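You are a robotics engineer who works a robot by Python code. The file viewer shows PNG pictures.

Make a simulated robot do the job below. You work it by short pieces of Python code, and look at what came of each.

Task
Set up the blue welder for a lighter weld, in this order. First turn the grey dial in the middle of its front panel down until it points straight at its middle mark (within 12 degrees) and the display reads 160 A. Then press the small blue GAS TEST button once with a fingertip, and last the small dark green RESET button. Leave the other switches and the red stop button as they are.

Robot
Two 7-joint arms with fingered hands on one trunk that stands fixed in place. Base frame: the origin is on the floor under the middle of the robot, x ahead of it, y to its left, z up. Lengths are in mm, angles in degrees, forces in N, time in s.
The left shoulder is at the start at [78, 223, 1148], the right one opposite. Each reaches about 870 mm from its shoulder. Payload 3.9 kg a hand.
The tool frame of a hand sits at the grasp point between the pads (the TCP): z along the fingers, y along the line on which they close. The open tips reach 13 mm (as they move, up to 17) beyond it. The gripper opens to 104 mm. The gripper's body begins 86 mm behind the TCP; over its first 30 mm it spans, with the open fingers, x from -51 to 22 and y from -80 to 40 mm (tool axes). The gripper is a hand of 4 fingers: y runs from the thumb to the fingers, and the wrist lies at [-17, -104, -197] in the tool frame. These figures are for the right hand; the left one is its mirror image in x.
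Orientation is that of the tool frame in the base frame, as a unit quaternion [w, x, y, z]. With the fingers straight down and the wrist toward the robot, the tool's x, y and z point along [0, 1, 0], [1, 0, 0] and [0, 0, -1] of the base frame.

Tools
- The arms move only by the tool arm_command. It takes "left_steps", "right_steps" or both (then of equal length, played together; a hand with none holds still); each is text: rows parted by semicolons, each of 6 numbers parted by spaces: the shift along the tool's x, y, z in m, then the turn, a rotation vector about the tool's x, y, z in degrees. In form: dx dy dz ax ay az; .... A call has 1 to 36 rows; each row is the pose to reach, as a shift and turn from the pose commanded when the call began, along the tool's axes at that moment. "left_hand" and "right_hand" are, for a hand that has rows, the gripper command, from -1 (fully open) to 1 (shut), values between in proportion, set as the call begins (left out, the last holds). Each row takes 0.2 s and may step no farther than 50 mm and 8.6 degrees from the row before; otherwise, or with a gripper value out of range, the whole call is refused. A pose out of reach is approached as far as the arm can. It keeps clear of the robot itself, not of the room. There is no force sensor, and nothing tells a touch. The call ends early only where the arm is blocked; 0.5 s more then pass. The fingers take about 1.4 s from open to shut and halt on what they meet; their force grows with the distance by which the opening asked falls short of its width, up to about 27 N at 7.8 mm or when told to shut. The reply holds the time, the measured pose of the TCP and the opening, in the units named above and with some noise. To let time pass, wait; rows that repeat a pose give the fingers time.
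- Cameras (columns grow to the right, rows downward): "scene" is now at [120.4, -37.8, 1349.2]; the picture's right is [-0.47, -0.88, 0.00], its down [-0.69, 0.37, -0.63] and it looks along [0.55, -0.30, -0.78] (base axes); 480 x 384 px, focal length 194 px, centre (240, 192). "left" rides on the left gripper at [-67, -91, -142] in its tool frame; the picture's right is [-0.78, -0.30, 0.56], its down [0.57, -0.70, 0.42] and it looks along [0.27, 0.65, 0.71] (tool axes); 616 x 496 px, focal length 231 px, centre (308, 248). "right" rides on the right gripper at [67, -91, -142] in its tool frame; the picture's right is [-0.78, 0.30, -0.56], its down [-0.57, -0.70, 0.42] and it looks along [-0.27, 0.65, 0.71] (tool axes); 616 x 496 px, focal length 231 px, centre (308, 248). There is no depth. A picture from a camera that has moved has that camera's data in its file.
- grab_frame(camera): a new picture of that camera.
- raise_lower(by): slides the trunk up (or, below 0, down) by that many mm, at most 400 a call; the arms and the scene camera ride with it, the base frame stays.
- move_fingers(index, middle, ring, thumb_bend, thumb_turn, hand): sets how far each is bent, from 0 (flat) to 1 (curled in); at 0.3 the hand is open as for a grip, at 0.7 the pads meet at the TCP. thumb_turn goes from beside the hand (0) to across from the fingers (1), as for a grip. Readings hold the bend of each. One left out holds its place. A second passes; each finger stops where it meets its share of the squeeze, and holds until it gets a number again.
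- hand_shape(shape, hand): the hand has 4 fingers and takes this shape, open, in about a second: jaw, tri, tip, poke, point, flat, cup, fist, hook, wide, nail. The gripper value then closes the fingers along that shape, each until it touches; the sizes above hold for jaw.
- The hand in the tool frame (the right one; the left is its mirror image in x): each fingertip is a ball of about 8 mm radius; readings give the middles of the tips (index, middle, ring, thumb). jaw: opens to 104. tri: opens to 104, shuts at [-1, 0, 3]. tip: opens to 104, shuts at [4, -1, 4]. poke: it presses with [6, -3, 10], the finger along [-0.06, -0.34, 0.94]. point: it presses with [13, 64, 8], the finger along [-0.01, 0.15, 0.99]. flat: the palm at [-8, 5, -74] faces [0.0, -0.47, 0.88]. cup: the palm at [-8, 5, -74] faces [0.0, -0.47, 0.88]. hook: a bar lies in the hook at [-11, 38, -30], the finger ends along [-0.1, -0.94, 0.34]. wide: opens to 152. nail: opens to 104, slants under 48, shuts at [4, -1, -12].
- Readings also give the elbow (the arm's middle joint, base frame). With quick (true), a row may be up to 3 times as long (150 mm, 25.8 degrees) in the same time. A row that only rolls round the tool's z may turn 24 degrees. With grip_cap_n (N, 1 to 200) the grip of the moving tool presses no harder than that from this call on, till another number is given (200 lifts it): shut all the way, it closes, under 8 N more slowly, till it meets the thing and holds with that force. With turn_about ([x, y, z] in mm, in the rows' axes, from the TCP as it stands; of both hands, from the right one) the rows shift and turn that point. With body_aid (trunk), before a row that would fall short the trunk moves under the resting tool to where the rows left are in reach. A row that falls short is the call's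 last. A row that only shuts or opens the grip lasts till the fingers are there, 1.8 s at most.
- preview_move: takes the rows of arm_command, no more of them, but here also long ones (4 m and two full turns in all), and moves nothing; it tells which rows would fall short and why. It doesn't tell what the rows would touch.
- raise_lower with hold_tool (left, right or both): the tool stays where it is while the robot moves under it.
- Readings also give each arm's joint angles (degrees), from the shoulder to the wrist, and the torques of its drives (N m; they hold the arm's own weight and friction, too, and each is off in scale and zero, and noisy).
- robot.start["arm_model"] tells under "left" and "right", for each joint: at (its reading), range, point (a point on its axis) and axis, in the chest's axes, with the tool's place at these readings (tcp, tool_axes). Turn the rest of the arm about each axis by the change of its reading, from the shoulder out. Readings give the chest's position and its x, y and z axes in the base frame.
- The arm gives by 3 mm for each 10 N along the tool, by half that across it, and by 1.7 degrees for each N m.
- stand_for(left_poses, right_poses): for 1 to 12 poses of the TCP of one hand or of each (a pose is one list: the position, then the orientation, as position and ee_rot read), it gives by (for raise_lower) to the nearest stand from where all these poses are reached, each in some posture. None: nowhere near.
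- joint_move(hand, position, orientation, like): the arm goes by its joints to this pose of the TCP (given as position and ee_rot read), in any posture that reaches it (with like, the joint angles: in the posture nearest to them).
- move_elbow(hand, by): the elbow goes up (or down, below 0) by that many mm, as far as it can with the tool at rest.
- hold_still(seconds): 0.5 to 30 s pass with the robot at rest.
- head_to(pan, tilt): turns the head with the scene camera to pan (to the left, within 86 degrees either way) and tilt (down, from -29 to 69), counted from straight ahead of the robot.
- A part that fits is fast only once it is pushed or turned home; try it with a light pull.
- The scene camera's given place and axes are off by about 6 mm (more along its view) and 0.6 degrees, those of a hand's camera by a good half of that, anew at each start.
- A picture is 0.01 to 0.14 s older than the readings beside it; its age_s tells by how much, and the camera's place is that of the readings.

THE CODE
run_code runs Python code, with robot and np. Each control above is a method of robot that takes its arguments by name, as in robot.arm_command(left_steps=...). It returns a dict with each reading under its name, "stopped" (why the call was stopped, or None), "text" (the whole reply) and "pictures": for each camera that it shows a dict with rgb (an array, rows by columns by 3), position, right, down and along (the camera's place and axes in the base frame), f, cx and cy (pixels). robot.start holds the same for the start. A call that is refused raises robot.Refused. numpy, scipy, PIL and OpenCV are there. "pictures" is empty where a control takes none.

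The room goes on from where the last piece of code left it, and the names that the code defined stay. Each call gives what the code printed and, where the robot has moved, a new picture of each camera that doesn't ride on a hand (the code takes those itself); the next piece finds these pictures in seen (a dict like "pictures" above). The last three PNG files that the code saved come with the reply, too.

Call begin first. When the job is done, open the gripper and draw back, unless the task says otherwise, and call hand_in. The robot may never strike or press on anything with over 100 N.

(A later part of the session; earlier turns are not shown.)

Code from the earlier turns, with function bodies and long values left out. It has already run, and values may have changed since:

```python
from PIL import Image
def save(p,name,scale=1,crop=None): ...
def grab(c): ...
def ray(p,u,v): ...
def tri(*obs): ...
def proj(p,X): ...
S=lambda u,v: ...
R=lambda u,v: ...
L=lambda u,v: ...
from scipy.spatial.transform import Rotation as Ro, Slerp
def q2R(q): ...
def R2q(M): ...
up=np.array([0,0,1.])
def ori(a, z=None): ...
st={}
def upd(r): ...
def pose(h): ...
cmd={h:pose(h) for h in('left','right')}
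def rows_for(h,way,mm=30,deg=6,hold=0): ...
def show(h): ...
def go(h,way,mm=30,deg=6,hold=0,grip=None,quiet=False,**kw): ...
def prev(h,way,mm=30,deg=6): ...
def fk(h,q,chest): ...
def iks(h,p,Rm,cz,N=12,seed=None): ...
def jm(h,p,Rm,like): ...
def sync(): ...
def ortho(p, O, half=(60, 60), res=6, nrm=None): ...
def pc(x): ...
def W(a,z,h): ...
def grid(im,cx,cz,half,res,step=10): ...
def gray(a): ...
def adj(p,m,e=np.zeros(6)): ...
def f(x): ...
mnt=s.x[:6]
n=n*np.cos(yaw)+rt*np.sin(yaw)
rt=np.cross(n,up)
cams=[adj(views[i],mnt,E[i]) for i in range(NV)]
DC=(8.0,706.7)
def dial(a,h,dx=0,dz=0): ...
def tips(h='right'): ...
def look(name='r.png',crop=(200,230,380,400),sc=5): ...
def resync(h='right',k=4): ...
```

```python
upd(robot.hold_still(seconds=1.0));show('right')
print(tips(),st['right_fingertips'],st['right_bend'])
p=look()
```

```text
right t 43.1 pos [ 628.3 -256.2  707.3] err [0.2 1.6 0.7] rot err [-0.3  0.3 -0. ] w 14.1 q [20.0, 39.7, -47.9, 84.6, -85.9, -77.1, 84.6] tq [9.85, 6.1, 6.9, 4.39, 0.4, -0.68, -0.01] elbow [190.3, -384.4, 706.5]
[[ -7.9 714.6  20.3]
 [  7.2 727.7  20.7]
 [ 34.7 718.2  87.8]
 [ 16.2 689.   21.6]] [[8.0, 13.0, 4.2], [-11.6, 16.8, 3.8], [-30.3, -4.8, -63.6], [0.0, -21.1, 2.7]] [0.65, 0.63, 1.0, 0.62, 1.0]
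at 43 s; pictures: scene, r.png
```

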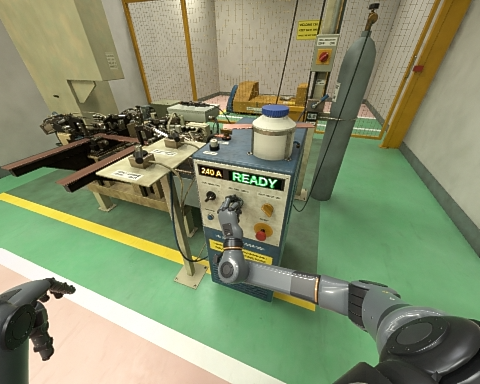

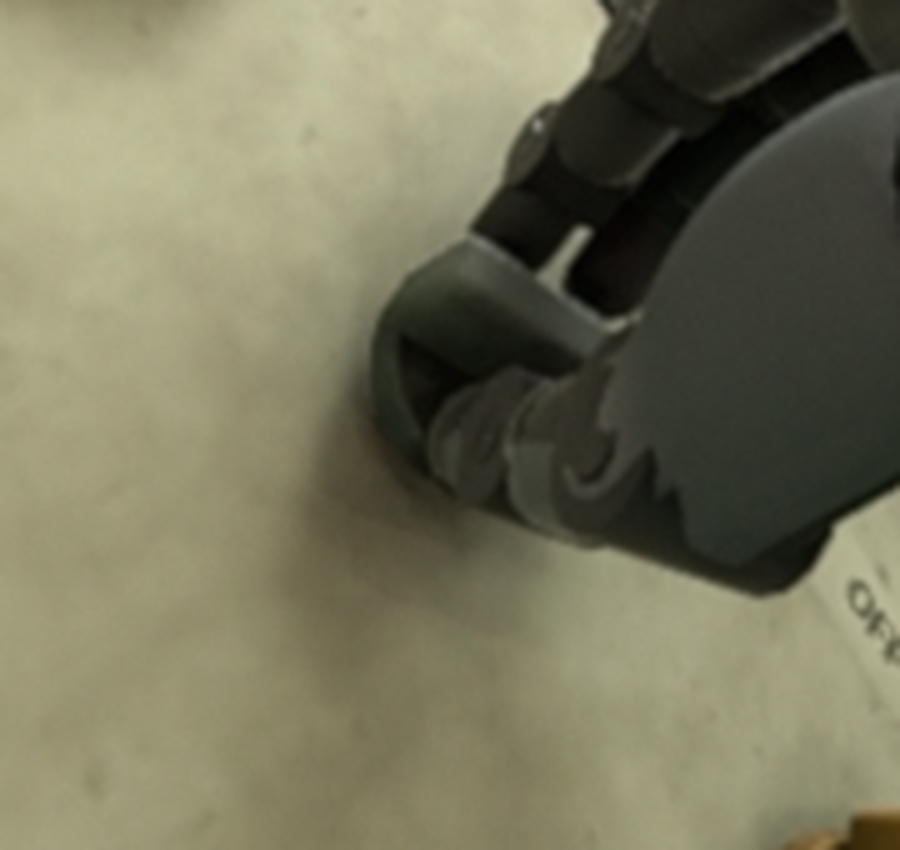

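```python
go('right',dial(-30,26),hold=4)
print(tips(),st['right_fingertips'],st['right_bend'])
p=look()
```

```text
right t 44.1 pos [ 628.1 -256.2  707.1] err [ 1.8 -0.2  0.5] rot err [-0.3  0.4 -0. ] w 13.6 q [20.0, 39.7, -47.9, 84.8, -85.9, -77.1, 84.4] tq [9.26, 5.08, 5.66, 5.66, -0.31, -0.88, 0.01] elbow [189.1, -385.6, 704.9]
[[ -8.2 714.9  19.4]
 [  7.4 727.5  20.8]
 [ 34.9 718.1  88. ]
 [ 15.3 689.9  21.7]] [[8.2, 13.7, 5.3], [-11.6, 16.8, 3.8], [-30.3, -4.8, -63.6], [0.3, -19.7, 2.8]] [0.65, 0.62, 1.0, 0.62, 1.0]
at 44 s; pictures: scene, r.png
```

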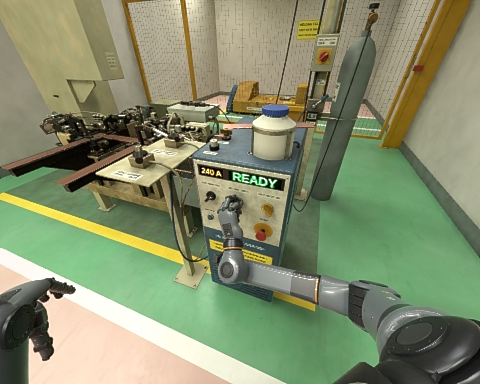

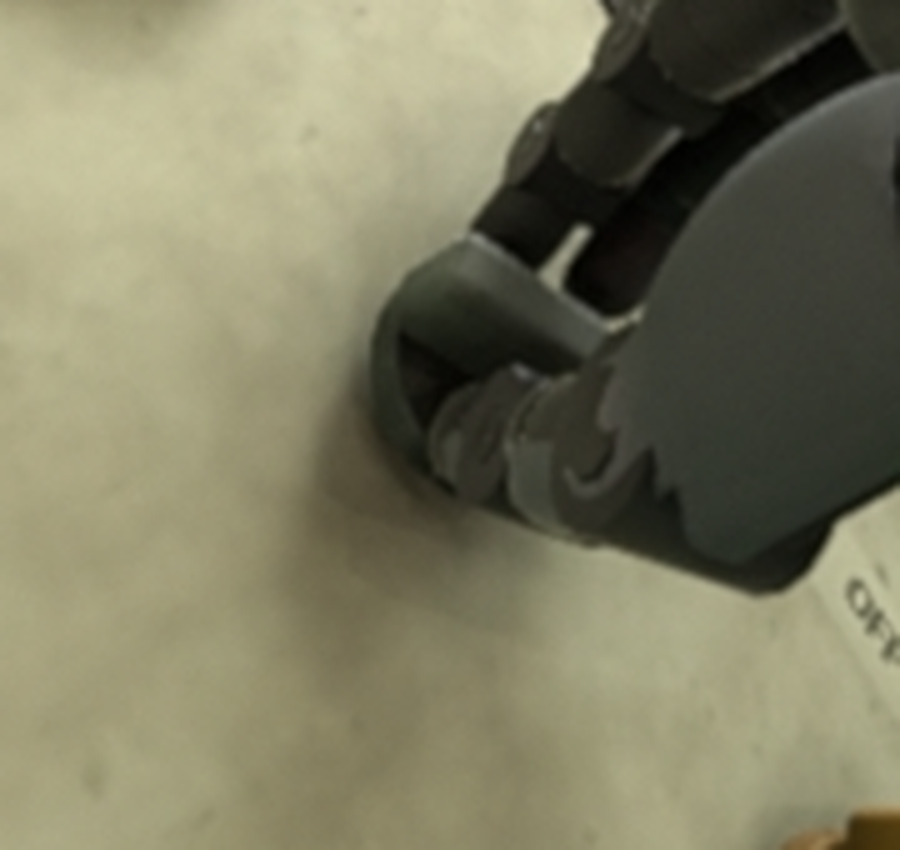

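```python
go('right',dial(-30,26),grip=0.3,hold=3)
print(tips(),st['right_fingertips'])
resync(k=1)
go('right',dial(-30,27.5),hold=1)
print(tips(),st['right_fingertips'])
p=look('r0.png')
go('right',dial(-30,27.5),grip=1.0,hold=6)
print(tips(),st['right_fingertips'],st['right_bend'])
p=look()
```

```text
right t 45.7 pos [ 626.8 -256.1  707.1] err [ 0.5 -0.1  0.5] rot err [-0.2  0.3  0.1] w 35.4 q [19.8, 39.7, -47.9, 85.1, -85.9, -77.2, 84.2] tq [10.62, 4.97, 6.27, 5.57, -0.28, -0.45, 0.06] elbow [188.2, -381.6, 703.2]
[[-13.7 725.4  22.7]
 [  3.2 735.1  21.2]
 [ 36.5 715.8  79.7]
 [ 19.8 683.5  22.7]] [[8.4, 26.0, 3.0], [-11.0, 26.0, 4.4], [-30.0, -7.2, -54.3], [0.3, -27.1, 2.8]]
right t 46.7 pos [ 624.5 -254.9  708.6] err [-0.7  0.   2. ] rot err [ 0.2 -0.2 -0. ] w 35.4 q [19.7, 39.3, -47.9, 85.2, -85.9, -77.7, 83.6] tq [10.23, 5.16, 6.14, 5.8, -0.34, -0.47, 0.04] elbow [188.2, -382.1, 701.7]
[[-12.9 726.9  24.9]
 [  3.9 736.6  23.6]
 [ 36.8 717.4  82.4]
 [ 20.7 685.   25.3]] [[8.4, 26.0, 3.0], [-11.0, 26.0, 4.4], [-30.0, -7.2, -54.3], [0.3, -27.1, 2.8]]
right t 49.3 pos [ 624.6 -254.4  708.8] err [-0.6  0.5  2.2] rot err [ 0.1 -0.1  0.1] w 1.2 q [19.7, 39.3, -47.9, 85.2, -86.0, -77.6, 83.6] tq [9.79, 5.04, 6.36, 4.89, 0.09, -0.62, -0.02] elbow [188.2, -382.1, 701.7]
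[[ -2.9 711.7  23.6]
 [ 12.9 721.6  24.3]
 [ 35.9 717.   90.7]
 [ 13.9 696.2  25.1]] [[7.1, 7.4, 4.7], [-11.5, 8.1, 4.0], [-29.3, -7.4, -62.3], [0.3, -14.4, 3.2]] [0.67, 0.7, 1.0, 0.66, 1.0]
at 49 s; pictures: scene, r0.png, r.png
```

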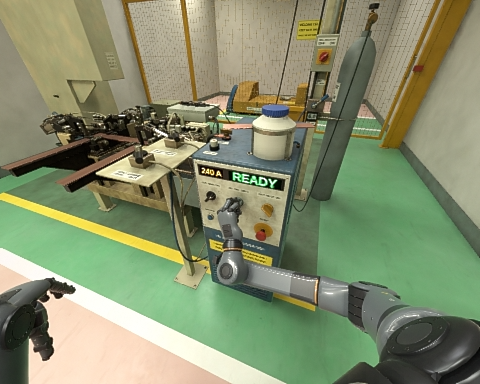

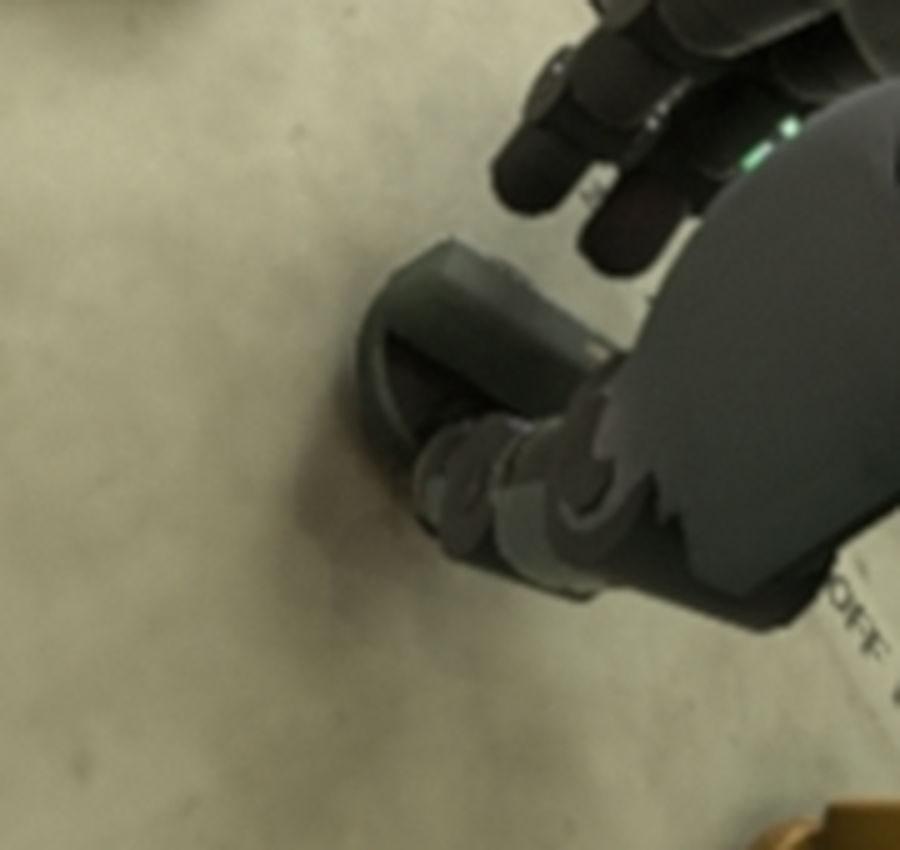

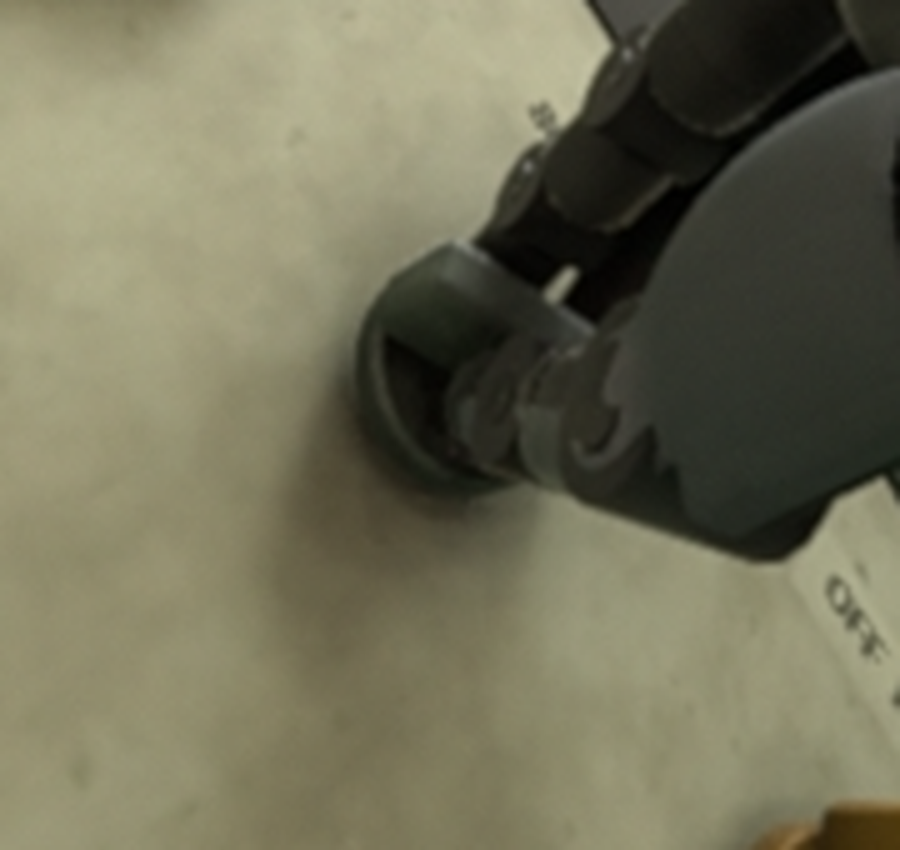

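```python
cmd['right']=pose('right')
pg,Rg=cmd['right'];AX=W(*DC,25);print('axis in tool',Rg.T@(AX-pg))
def turned(d):
    # d degrees anticlockwise as seen facing the panel
    Q=Ro.from_rotvec(-n*np.radians(d)).as_matrix();return (AX+Q@(pg-AX),Q@Rg)
def roll(): 
    y=pose('right')[1][:,1];return np.degrees(np.arctan2(y@rt,y@up))
print(roll(), np.degrees(np.arctan2(turned(25)[1][:,1]@rt,turned(25)[1][:,1]@up)))
go('right',[turned(d) for d in np.arange(2.5,25.1,2.5)],hold=1)
print(roll(),tips(),st['right_fingertips'])
p=look(); save(p,'full.png',1.5)
```

```text
axis in tool [ 0.2 -2.3  3.3]
-29.926355905259623 -54.92635590525962
right t 51.6 pos [ 625.9 -253.7  707.8] err [ 0.7  0.1 -0.4] rot err [-0.3 -0.1 -0. ] w 1.5 q [17.6, 46.6, -47.9, 95.2, -76.5, -64.9, 58.5] tq [10.02, 6.82, 7.06, 5.09, -0.27, -0.5, -0.01] elbow [175.9, -411.8, 719.1]
-54.92998586996867 [[ -4.6 706.3  23.2]
 [  5.5 721.9  24. ]
 [ 27.6 729.9  91.8]
 [ 17.2 699.3  24.7]] [[7.1, 7.4, 4.7], [-11.5, 8.1, 4.0], [-31.0, -5.1, -63.8], [0.3, -14.4, 3.2]]
at 52 s; pictures: scene, r.png, full.png
```

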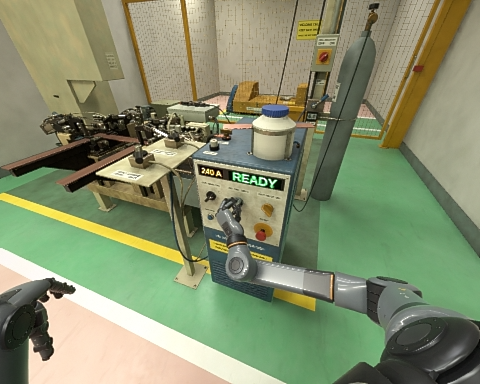

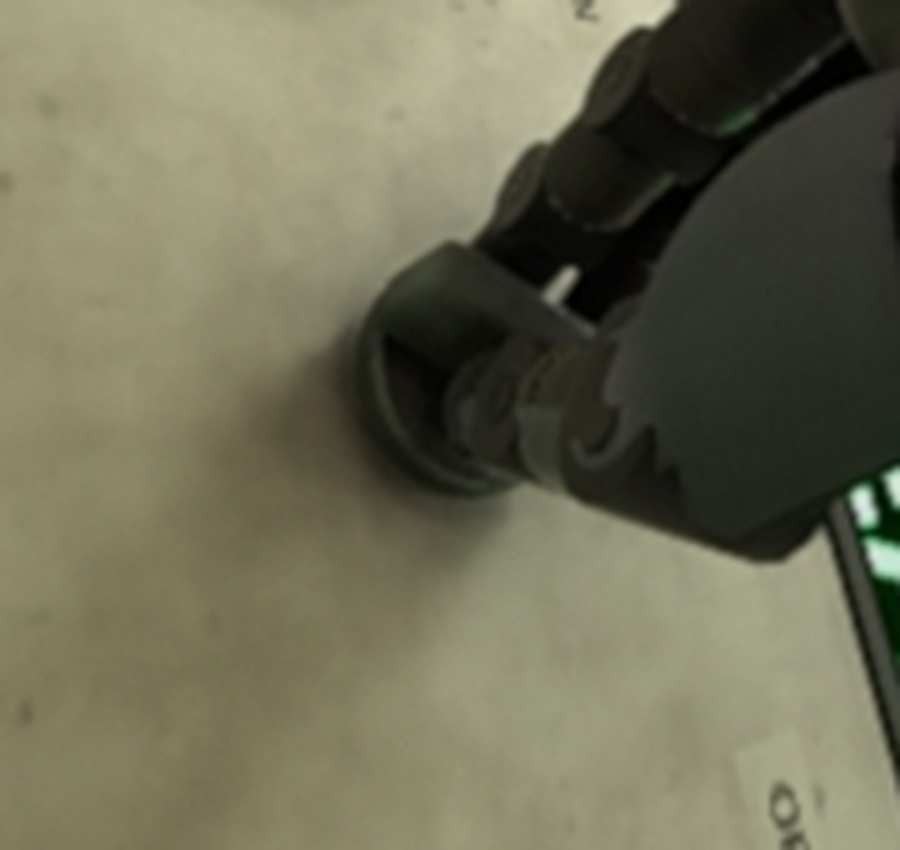

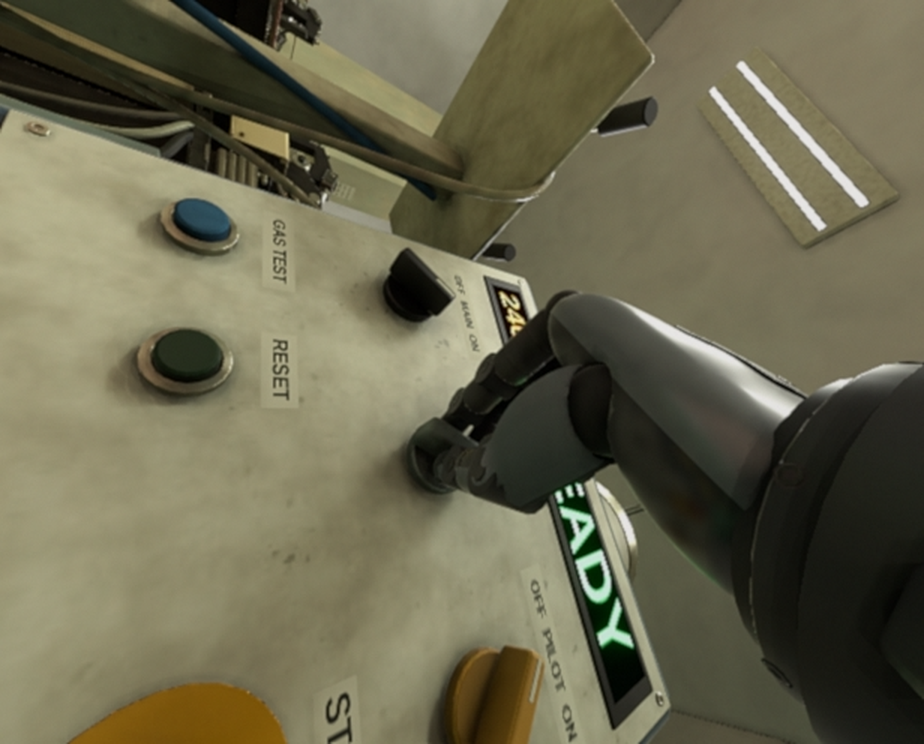

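```python
go('right',[turned(d) for d in np.linspace(27.5,61,14)],hold=1)
print(roll(),tips(),st['right_fingertips'])
p=look(); ps=grab('scene'); save(ps,'s.png',7,(185,150,300,260))
```

```text
right t 54.9 pos [ 625.1 -252.5  704.5] err [-0.4  1.  -2.3] rot err [-0.1 -0.  -0.1] w 1.8 q [19.7, 53.6, -49.8, 107.9, -47.1, -58.2, 11.9] tq [10.12, 6.94, 8.0, 5.1, -1.2, -0.09, 0.01] elbow [178.0, -436.4, 746.9]
-90.99124733910698 [[ -2.  697.3  24.6]
 [ -3.5 714.9  26.4]
 [  8.8 734.2  93.1]
 [ 19.7 704.5  26.1]] [[7.1, 7.4, 4.7], [-10.5, 8.6, 2.9], [-29.8, -4.0, -63.7], [0.3, -14.4, 3.2]]
at 55 s; pictures: scene, r.png, s.png
```

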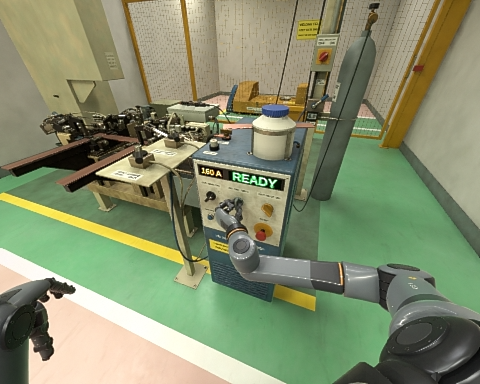

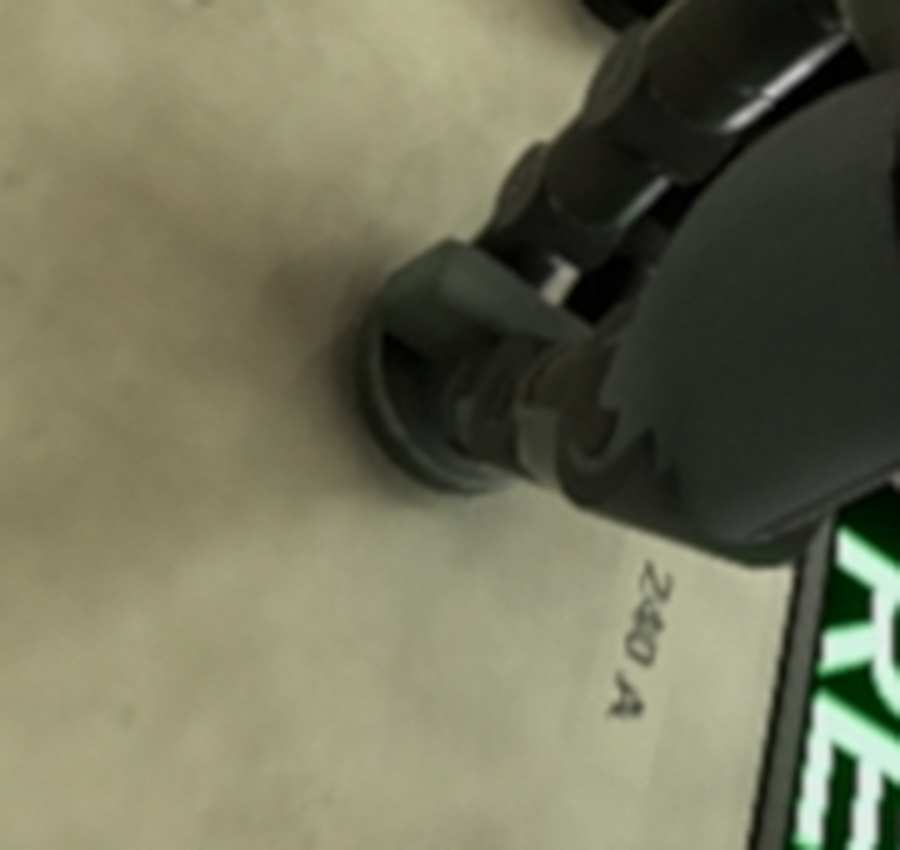

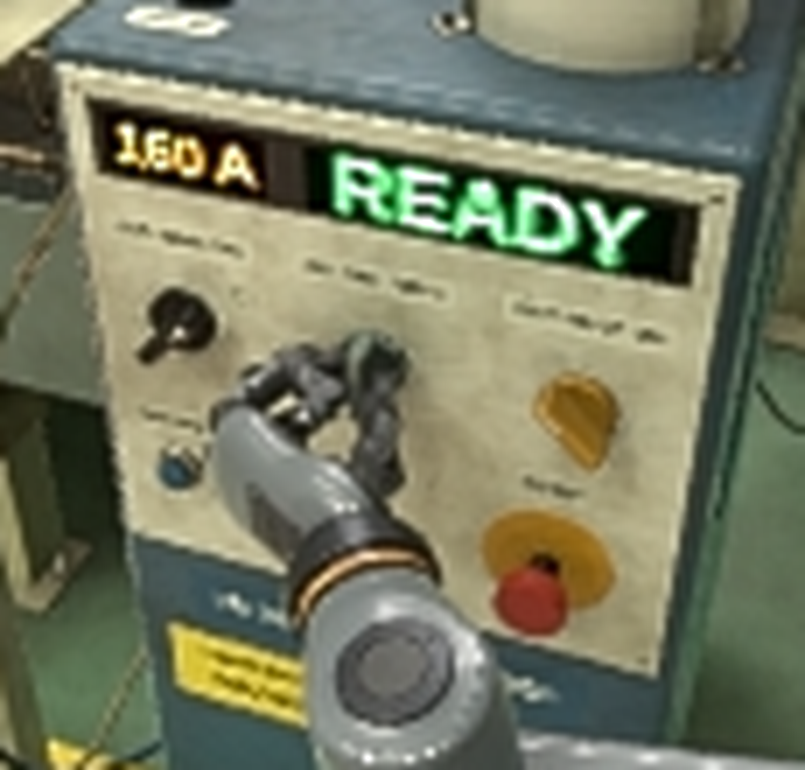

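```python
go('right',cmd['right'],grip=0.3,hold=4)
go('right',(cmd['right'][0]-n*50,None),mm=12)
print(tips())
cmd['right']=pose('right')
go('right',(W(DC[0]-10,DC[1]+95,75),ori(-55)),hold=1)
p=adj(grab('right'),mnt);save(p,'full.png',1.5)
Image.fromarray(grid(ortho(p,W(8,715,28.7),(45,50),8),8,715,(45,50),8)).save('o.png')
```

```text
right t 57.1 pos [ 625.1 -252.6  704.4] err [-0.4  0.9 -2.4] rot err [-0.1 -0.3 -0.2] w 36.4 q [19.7, 53.5, -49.8, 107.9, -47.1, -58.2, 11.9] tq [9.94, 6.27, 7.41, 5.21, -0.87, -0.2, 0.05] elbow [178.0, -436.4, 746.9]
right t 58.5 pos [ 590.4 -217.8  705.6] err [ 0.   0.1 -1.2] rot err [ 0.   0.  -0.1] w 36.4 q [17.7, 50.4, -52.3, 113.2, -49.5, -64.4, 7.9] tq [8.91, 5.68, 6.65, 5.68, -1.07, -0.17, 0.04] elbow [170.0, -425.6, 732.5]
[[-19.4 695.9  74.2]
 [-20.8 716.6  74.1]
 [ 12.4 735.4 132.7]
 [ 32.8 706.5  75.1]]
right t 60.3 pos [ 599.4 -215.4  800.6] err [ 1.3 -0.5 -1.1] rot err [ 0.3 -0.   0. ] w 36.4 q [19.0, 46.1, -44.8, 111.5, -66.7, -67.2, 39.0] tq [10.14, 4.32, 6.8, 5.54, -0.67, -0.1, 0.04] elbow [185.3, -408.6, 728.0]
at 60 s; pictures: scene, full.png, o.png
```

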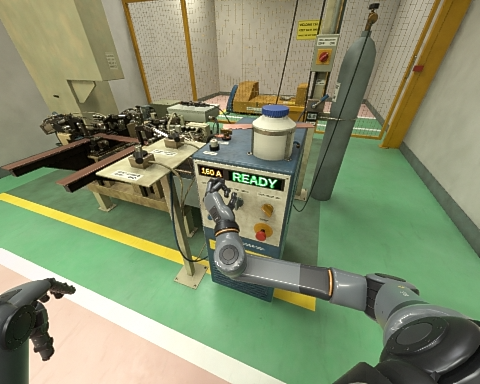

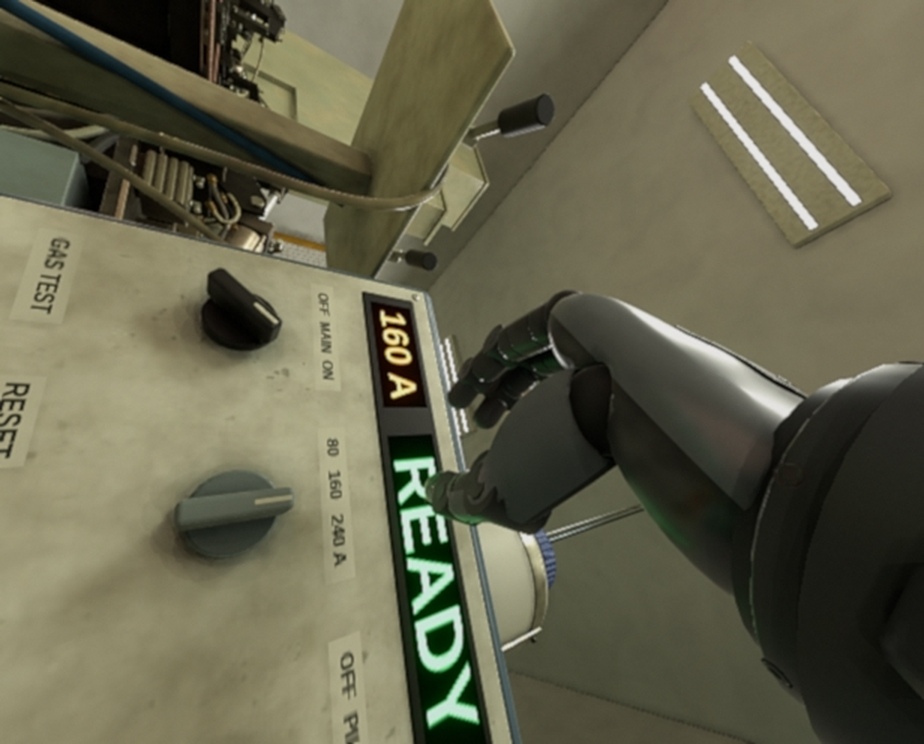

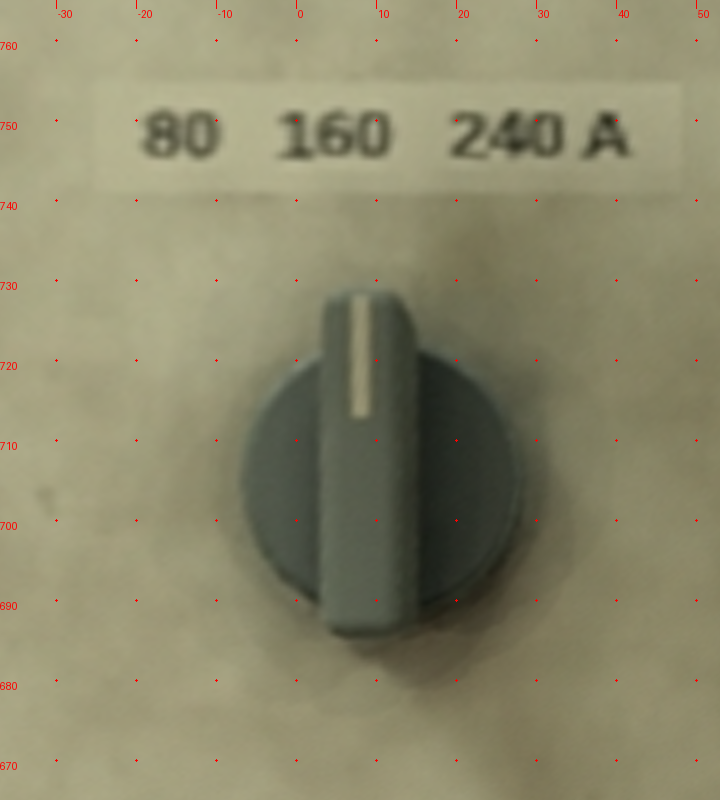

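```python
cmd['right']=pose('right')
go('right',(W(-80,720,100),ori(-60)))
upd(robot.raise_lower(by=-115)); sync(); show('right'); show('left')
upd(robot.hand_shape(shape='poke',hand='right'));upd(robot.hold_still(seconds=1.0))
print(st['right_fingertips'],st['right_bend'],st['right_width'],tips())
p=adj(grab('right'),mnt);save(p,'full.png',2); pA=p
```

```text
right t 61.7 pos [ 635.1 -142.8  720.9] err [-0.9 -0.5  0.9] rot err [-0.3 -0.2 -0.2] w 36.4 q [25.6, 31.8, -53.5, 91.4, -73.4, -67.9, 41.3] tq [10.76, 2.57, 6.35, 6.53, -0.56, -0.19, 0.04] elbow [219.2, -343.1, 698.3]
right t 63.6 pos [ 636.5 -142.2  606.9] err [0. 0. 0.] rot err [-0.3 -0.2 -0.2] w 36.4 q [26.2, 32.4, -54.2, 91.6, -72.5, -68.5, 41.4] tq [10.8, 1.84, 5.92, 5.9, -0.74, -0.36, 0.11] elbow [221.3, -345.2, 582.6]
left t 63.6 pos [440.  219.9 595.8] err [0. 0. 0.] rot err [0. 0. 0.] w 103.6 q [4.3, 7.4, -10.1, 143.8, -0.1, -110.4, 13.5] tq [5.45, 0.38, 2.09, 3.13, -0.62, 0.97, 0.01] elbow [124.6, 253.8, 515.5]
[[6.4, 0.1, 3.9], [-10.8, -3.8, -46.2], [-29.7, -7.0, -54.2], [6.5, -3.1, -39.5]] [0.71, 0.93, 0.95, 1.0, 1.0] 0.0 [[-82.9 599.2  97. ]
 [-70.8 611.9 147.1]
 [-58.6 626.6 155.2]
 [-80.1 597.3 140.3]]
at 66 s; pictures: scene, full.png
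```

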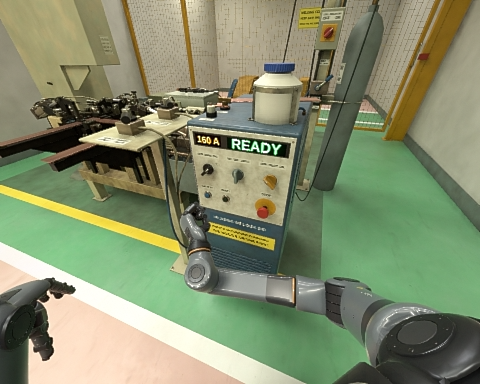

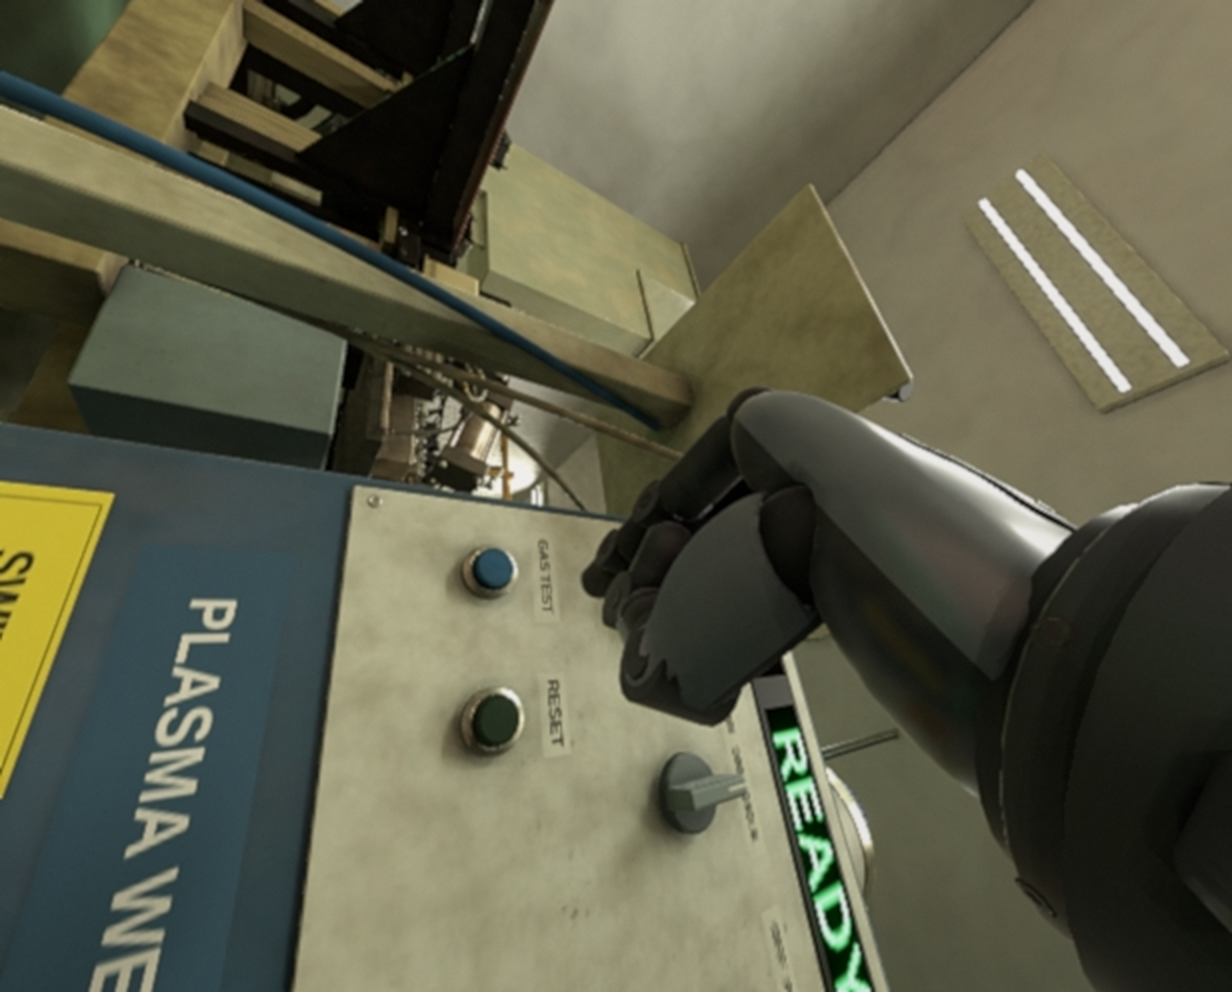

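```python
TIP=np.array([6.4,0.1,3.9])
def finger(a,z,h,ang=-60):
    Rm=ori(ang);return (W(a,z,h)-Rm@TIP,Rm)
cmd['right']=pose('right')
go('right',finger(-95,650,65),hold=1); pB=adj(grab('right'),mnt)
go('right',finger(-118,591,48),mm=20,hold=1); pC=adj(grab('right'),mnt);print(tips())
save(pC,'r.png',5,(200,230,380,400))
def strip(a,z,hs,cs,half=22,res=6): return np.vstack([np.hstack([grid(ortho(c_,W(a,z,h),(half,half),res),a,z,(half,half),res) for c_ in cs]) for h in hs])
cs=[cams[2],cams[4],pA,pB,pC]
Image.fromarray(strip(-118,591,(4,8,12),cs)).save('b.png')
Image.fromarray(strip(-42,591,(4,8,12),cs)).save('g.png')
```

```text
right t 67.2 pos [ 667.7 -156.4  654.9] err [ 1.5 -0.3 -0.6] rot err [ 0.   0.3 -0.3] w 0.0 q [29.9, 33.4, -49.3, 93.3, -66.1, -64.1, 36.0] tq [12.13, 2.8, 6.53, 6.25, -0.62, -0.13, 0.04] elbow [241.1, -350.6, 596.2]
right t 68.5 pos [ 693.9 -150.4  596.3] err [-0.6  1.6 -0.2] rot err [ 0.1  0.  -0.3] w 0.0 q [31.9, 29.4, -52.4, 79.0, -72.2, -63.2, 47.4] tq [12.53, 3.3, 6.53, 5.99, -0.41, -0.29, 0.02] elbow [249.2, -326.3, 590.9]
[[-118.7  590.8   49.6]
 [-106.8  603.9   99.7]
 [ -94.7  618.7  107.7]
 [-116.   589.2   93. ]]
at 69 s; pictures: scene, r.png, b.png, g.png
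```

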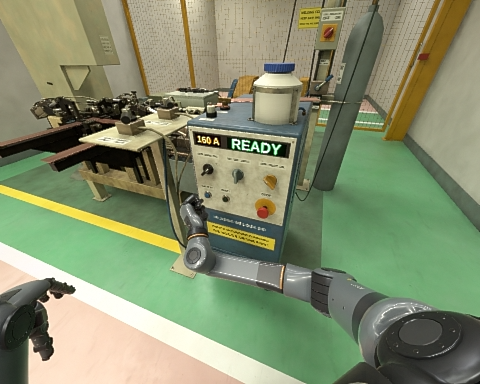

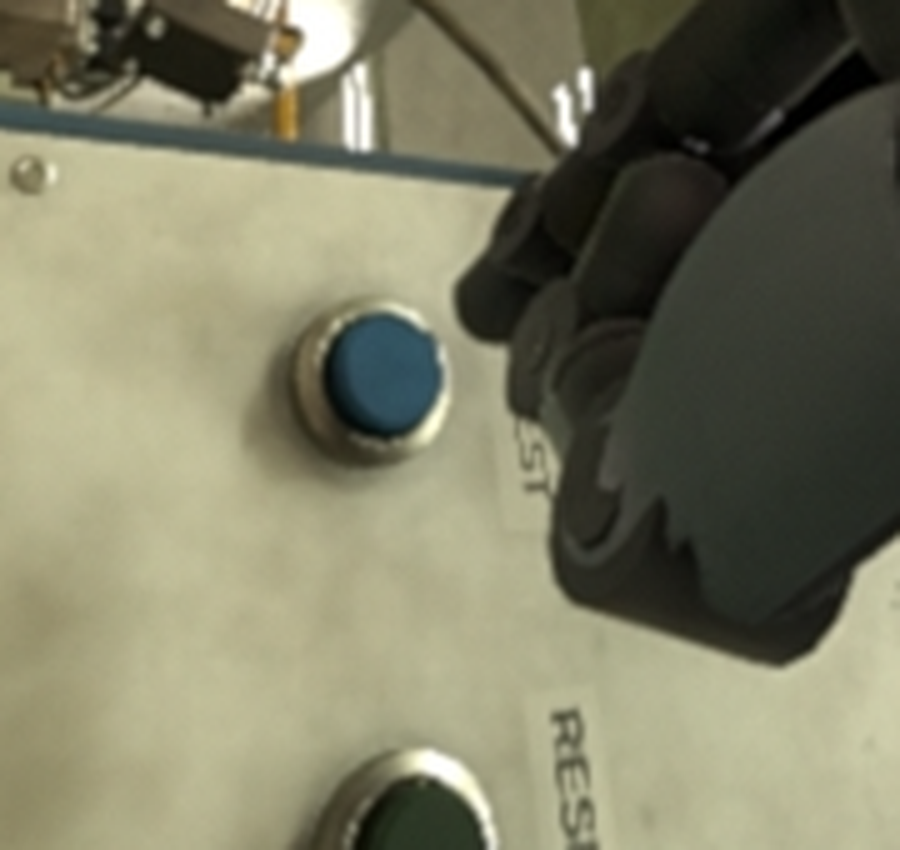

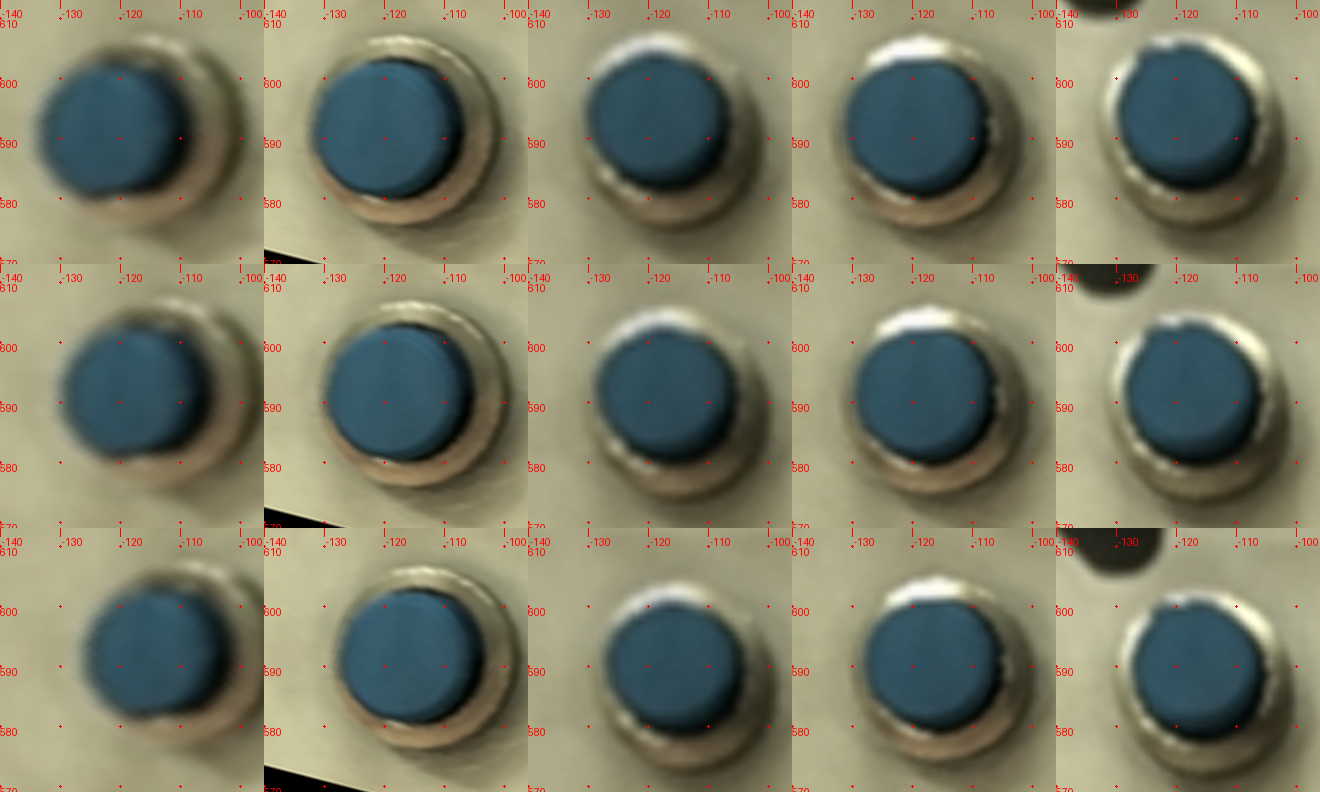

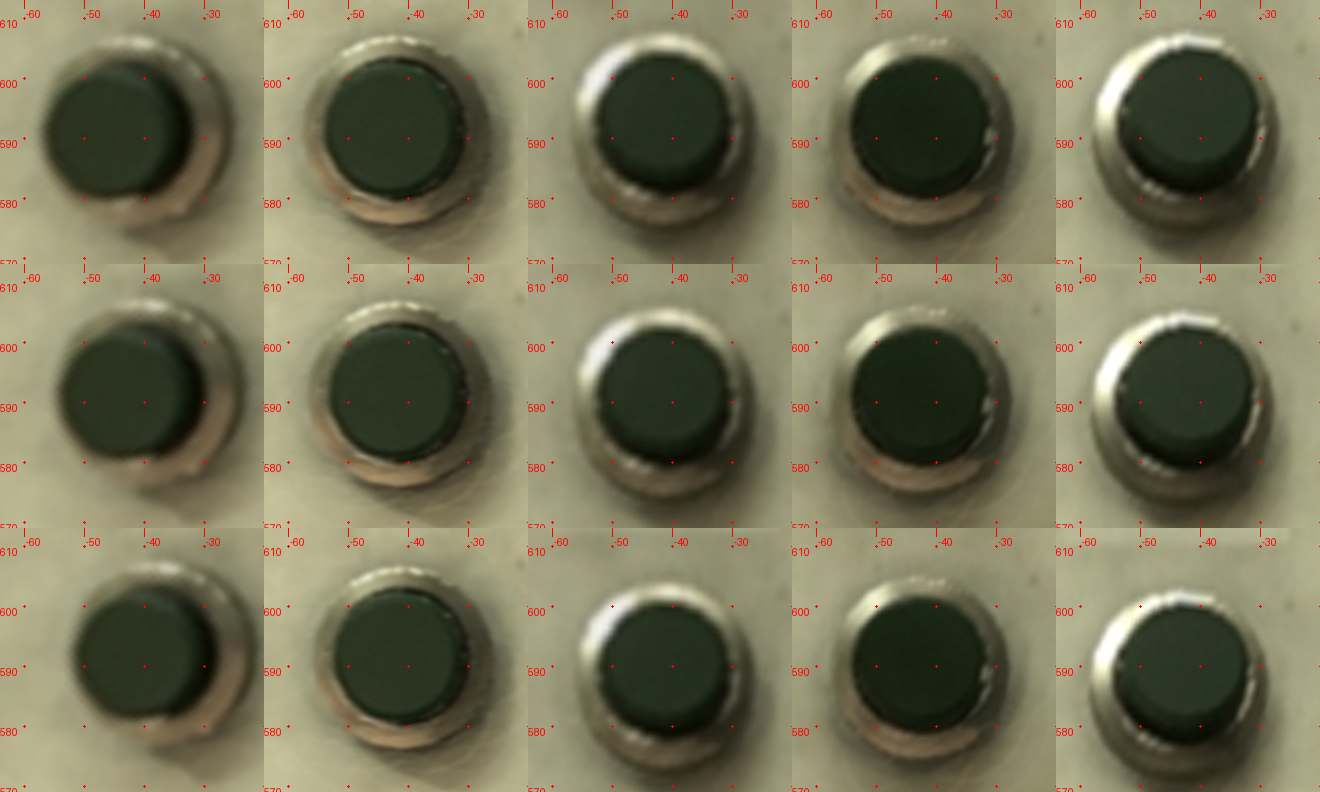

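```python
BLUE=(-117.5,591.5);GREEN=(-42,591.5)
cmd['right']=pose('right')
go('right',finger(*BLUE,27),mm=8,hold=1);print(tips()[0])
cmd['right']=pose('right')
shots=[]
def step(B,h):
    r=go('right',finger(*B,h),mm=2,quiet=True)
    p=adj(grab('right'),mnt);s_=grab('scene')
    print('cmd h',h,'tcp h',round(pc(pose('right')[0]+pose('right')[1]@TIP)[2],1),'tip',tips()[0],st['right_fingertips'][0],'tq',st['right_joint torques'],'t',st['time'])
    a=Image.fromarray(np.asarray(p['rgb']).astype(np.uint8)).crop((265,265,325,325)).resize((360,360),Image.LANCZOS)
    b=Image.fromarray(np.asarray(s_['rgb']).astype(np.uint8)).crop((185,125,305,225)).resize((360,300),Image.LANCZOS)
    shots.append(np.vstack([np.array(a),np.array(b)]))
for h in (24,21,19,17): step(BLUE,h)
Image.fromarray(np.hstack(shots)).save('p.png')
```

```text
right t 69.5 pos [ 710.  -169.6  596.4] err [ 1.1 -2.3 -0.6] rot err [0.1 0.2 0.3] w 0.0 q [33.1, 30.5, -51.6, 76.4, -72.1, -61.1, 50.4] tq [13.63, 2.97, 6.48, 5.64, -0.46, -0.36, 0.06] elbow [255.0, -330.8, 599.3]
[-116.7  590.9   24.6]
cmd h 24 tcp h 24.8 tip [-119.3  592.    24.8] [6.4, 0.1, 3.9] tq [13.76, 3.25, 6.3, 5.27, -0.5, -0.48, 0.1] t 70.2
cmd h 21 tcp h 22.8 tip [-116.6  592.2   23.5] [6.6, -0.2, 3.2] tq [13.65, 4.49, 6.91, 4.93, -0.26, -0.54, 0.07] t 71.1
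cmd h 19 tcp h 22.2 tip [-115.9  589.7   22.8] [7.1, -2.0, 3.3] tq [13.95, 4.64, 7.4, 4.82, -0.16, -0.48, 0.03] t 71.6
cmd h 17 tcp h 19.8 tip [-117.8  590.1   20.6] [7.3, -1.1, 3.1] tq [14.44, 5.43, 7.96, 4.69, -0.17, -0.68, 0.01] t 72.3
at 72 s; pictures: scene, p.png
```

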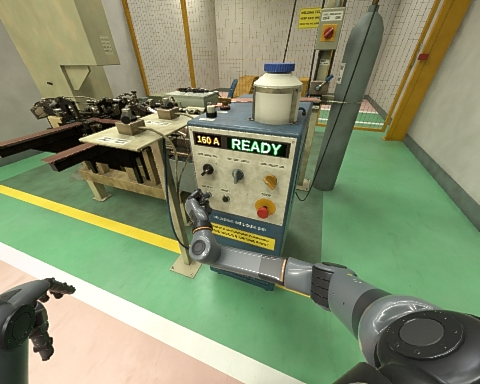

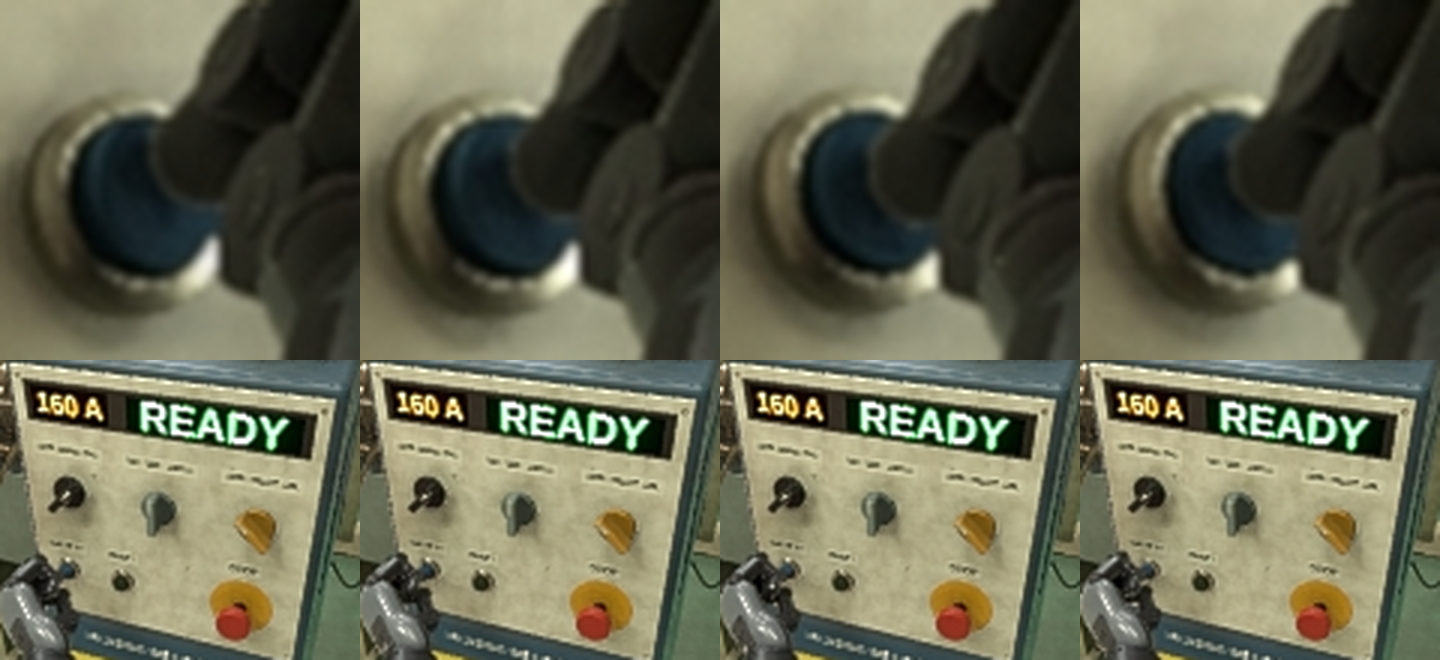

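```python
shots=shots[-1:]
for h in (15,13.5): step(BLUE,h)
Image.fromarray(np.hstack(shots)).save('p.png')
```

```text
cmd h 15 tcp h 19.1 tip [-117.8  590.1   19.9] [7.3, -1.1, 3.1] tq [13.53, 6.32, 8.41, 4.31, 0.13, -0.86, -0.03] t 72.8
cmd h 13.5 tcp h 19.1 tip [-118.   590.5   21.3] [7.0, -2.2, 1.7] tq [13.7, 6.65, 8.84, 3.04, 0.47, -1.02, -0.05] t 73.4
at 73 s; pictures: scene, p.png
```

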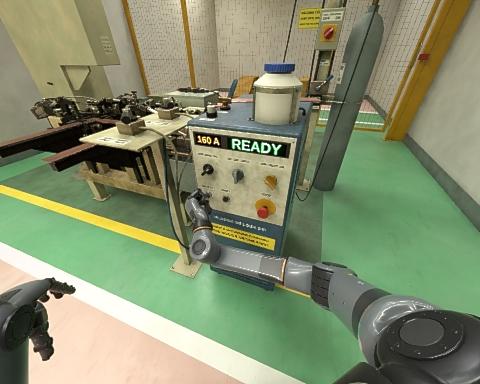

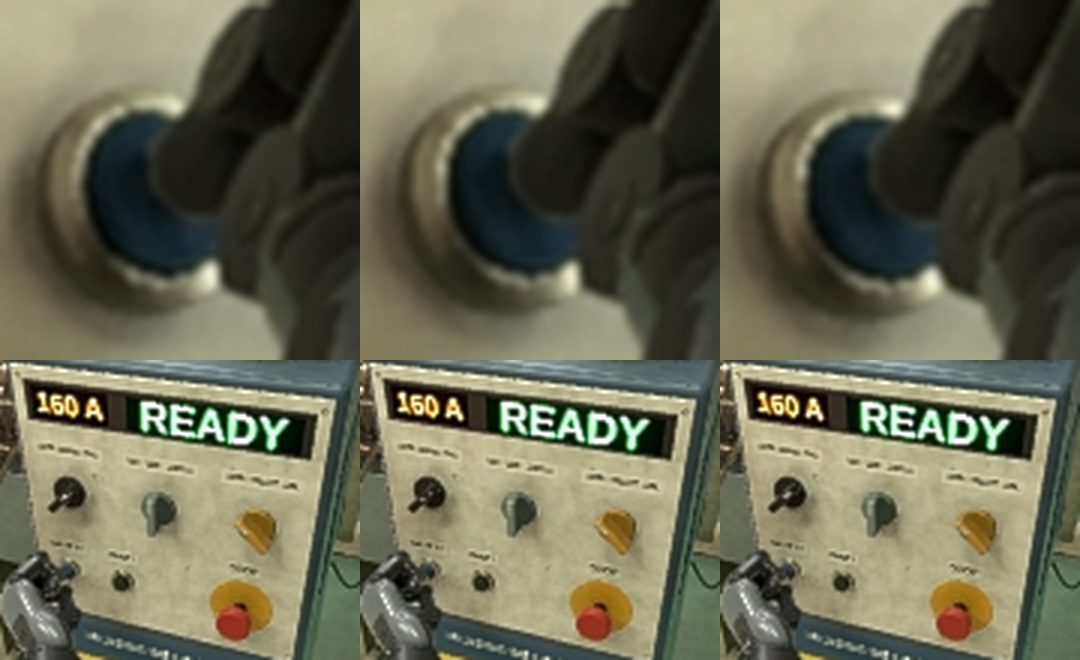

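```python
step(BLUE,12)
pD=adj(grab('right'),mnt)
go('right',finger(*BLUE,45),mm=8,hold=1);print(tips()[0],st['right_fingertips'])
pE=adj(grab('right'),mnt)
Image.fromarray(np.hstack(shots)).save('p.png')
Image.fromarray(strip(-118,591,(5,),[pC,pD,pE],res=9)).save('b.png')
```

```text
cmd h 12 tcp h 18.8 tip [-119.6  591.4   20.7] [7.0, -0.8, 2.0] tq [13.89, 7.48, 9.7, 2.05, 0.61, -1.26, -0.08] t 74.1
right t 75.4 pos [ 696.3 -152.7  597. ] err [0.  1.8 0. ] rot err [-0.3 -0.2  0. ] w 0.0 q [32.8, 30.1, -53.3, 78.7, -71.7, -63.6, 48.1] tq [13.04, 2.75, 6.5, 5.4, -0.54, -0.45, 0.06] elbow [253.9, -330.3, 597.8]
[-119.2  591.1   47.2] [[6.9, 0.2, 2.9], [-10.8, -3.8, -46.2], [-29.7, -7.0, -54.2], [6.5, -4.0, -39.2]]
at 75 s; pictures: scene, p.png, b.png
```

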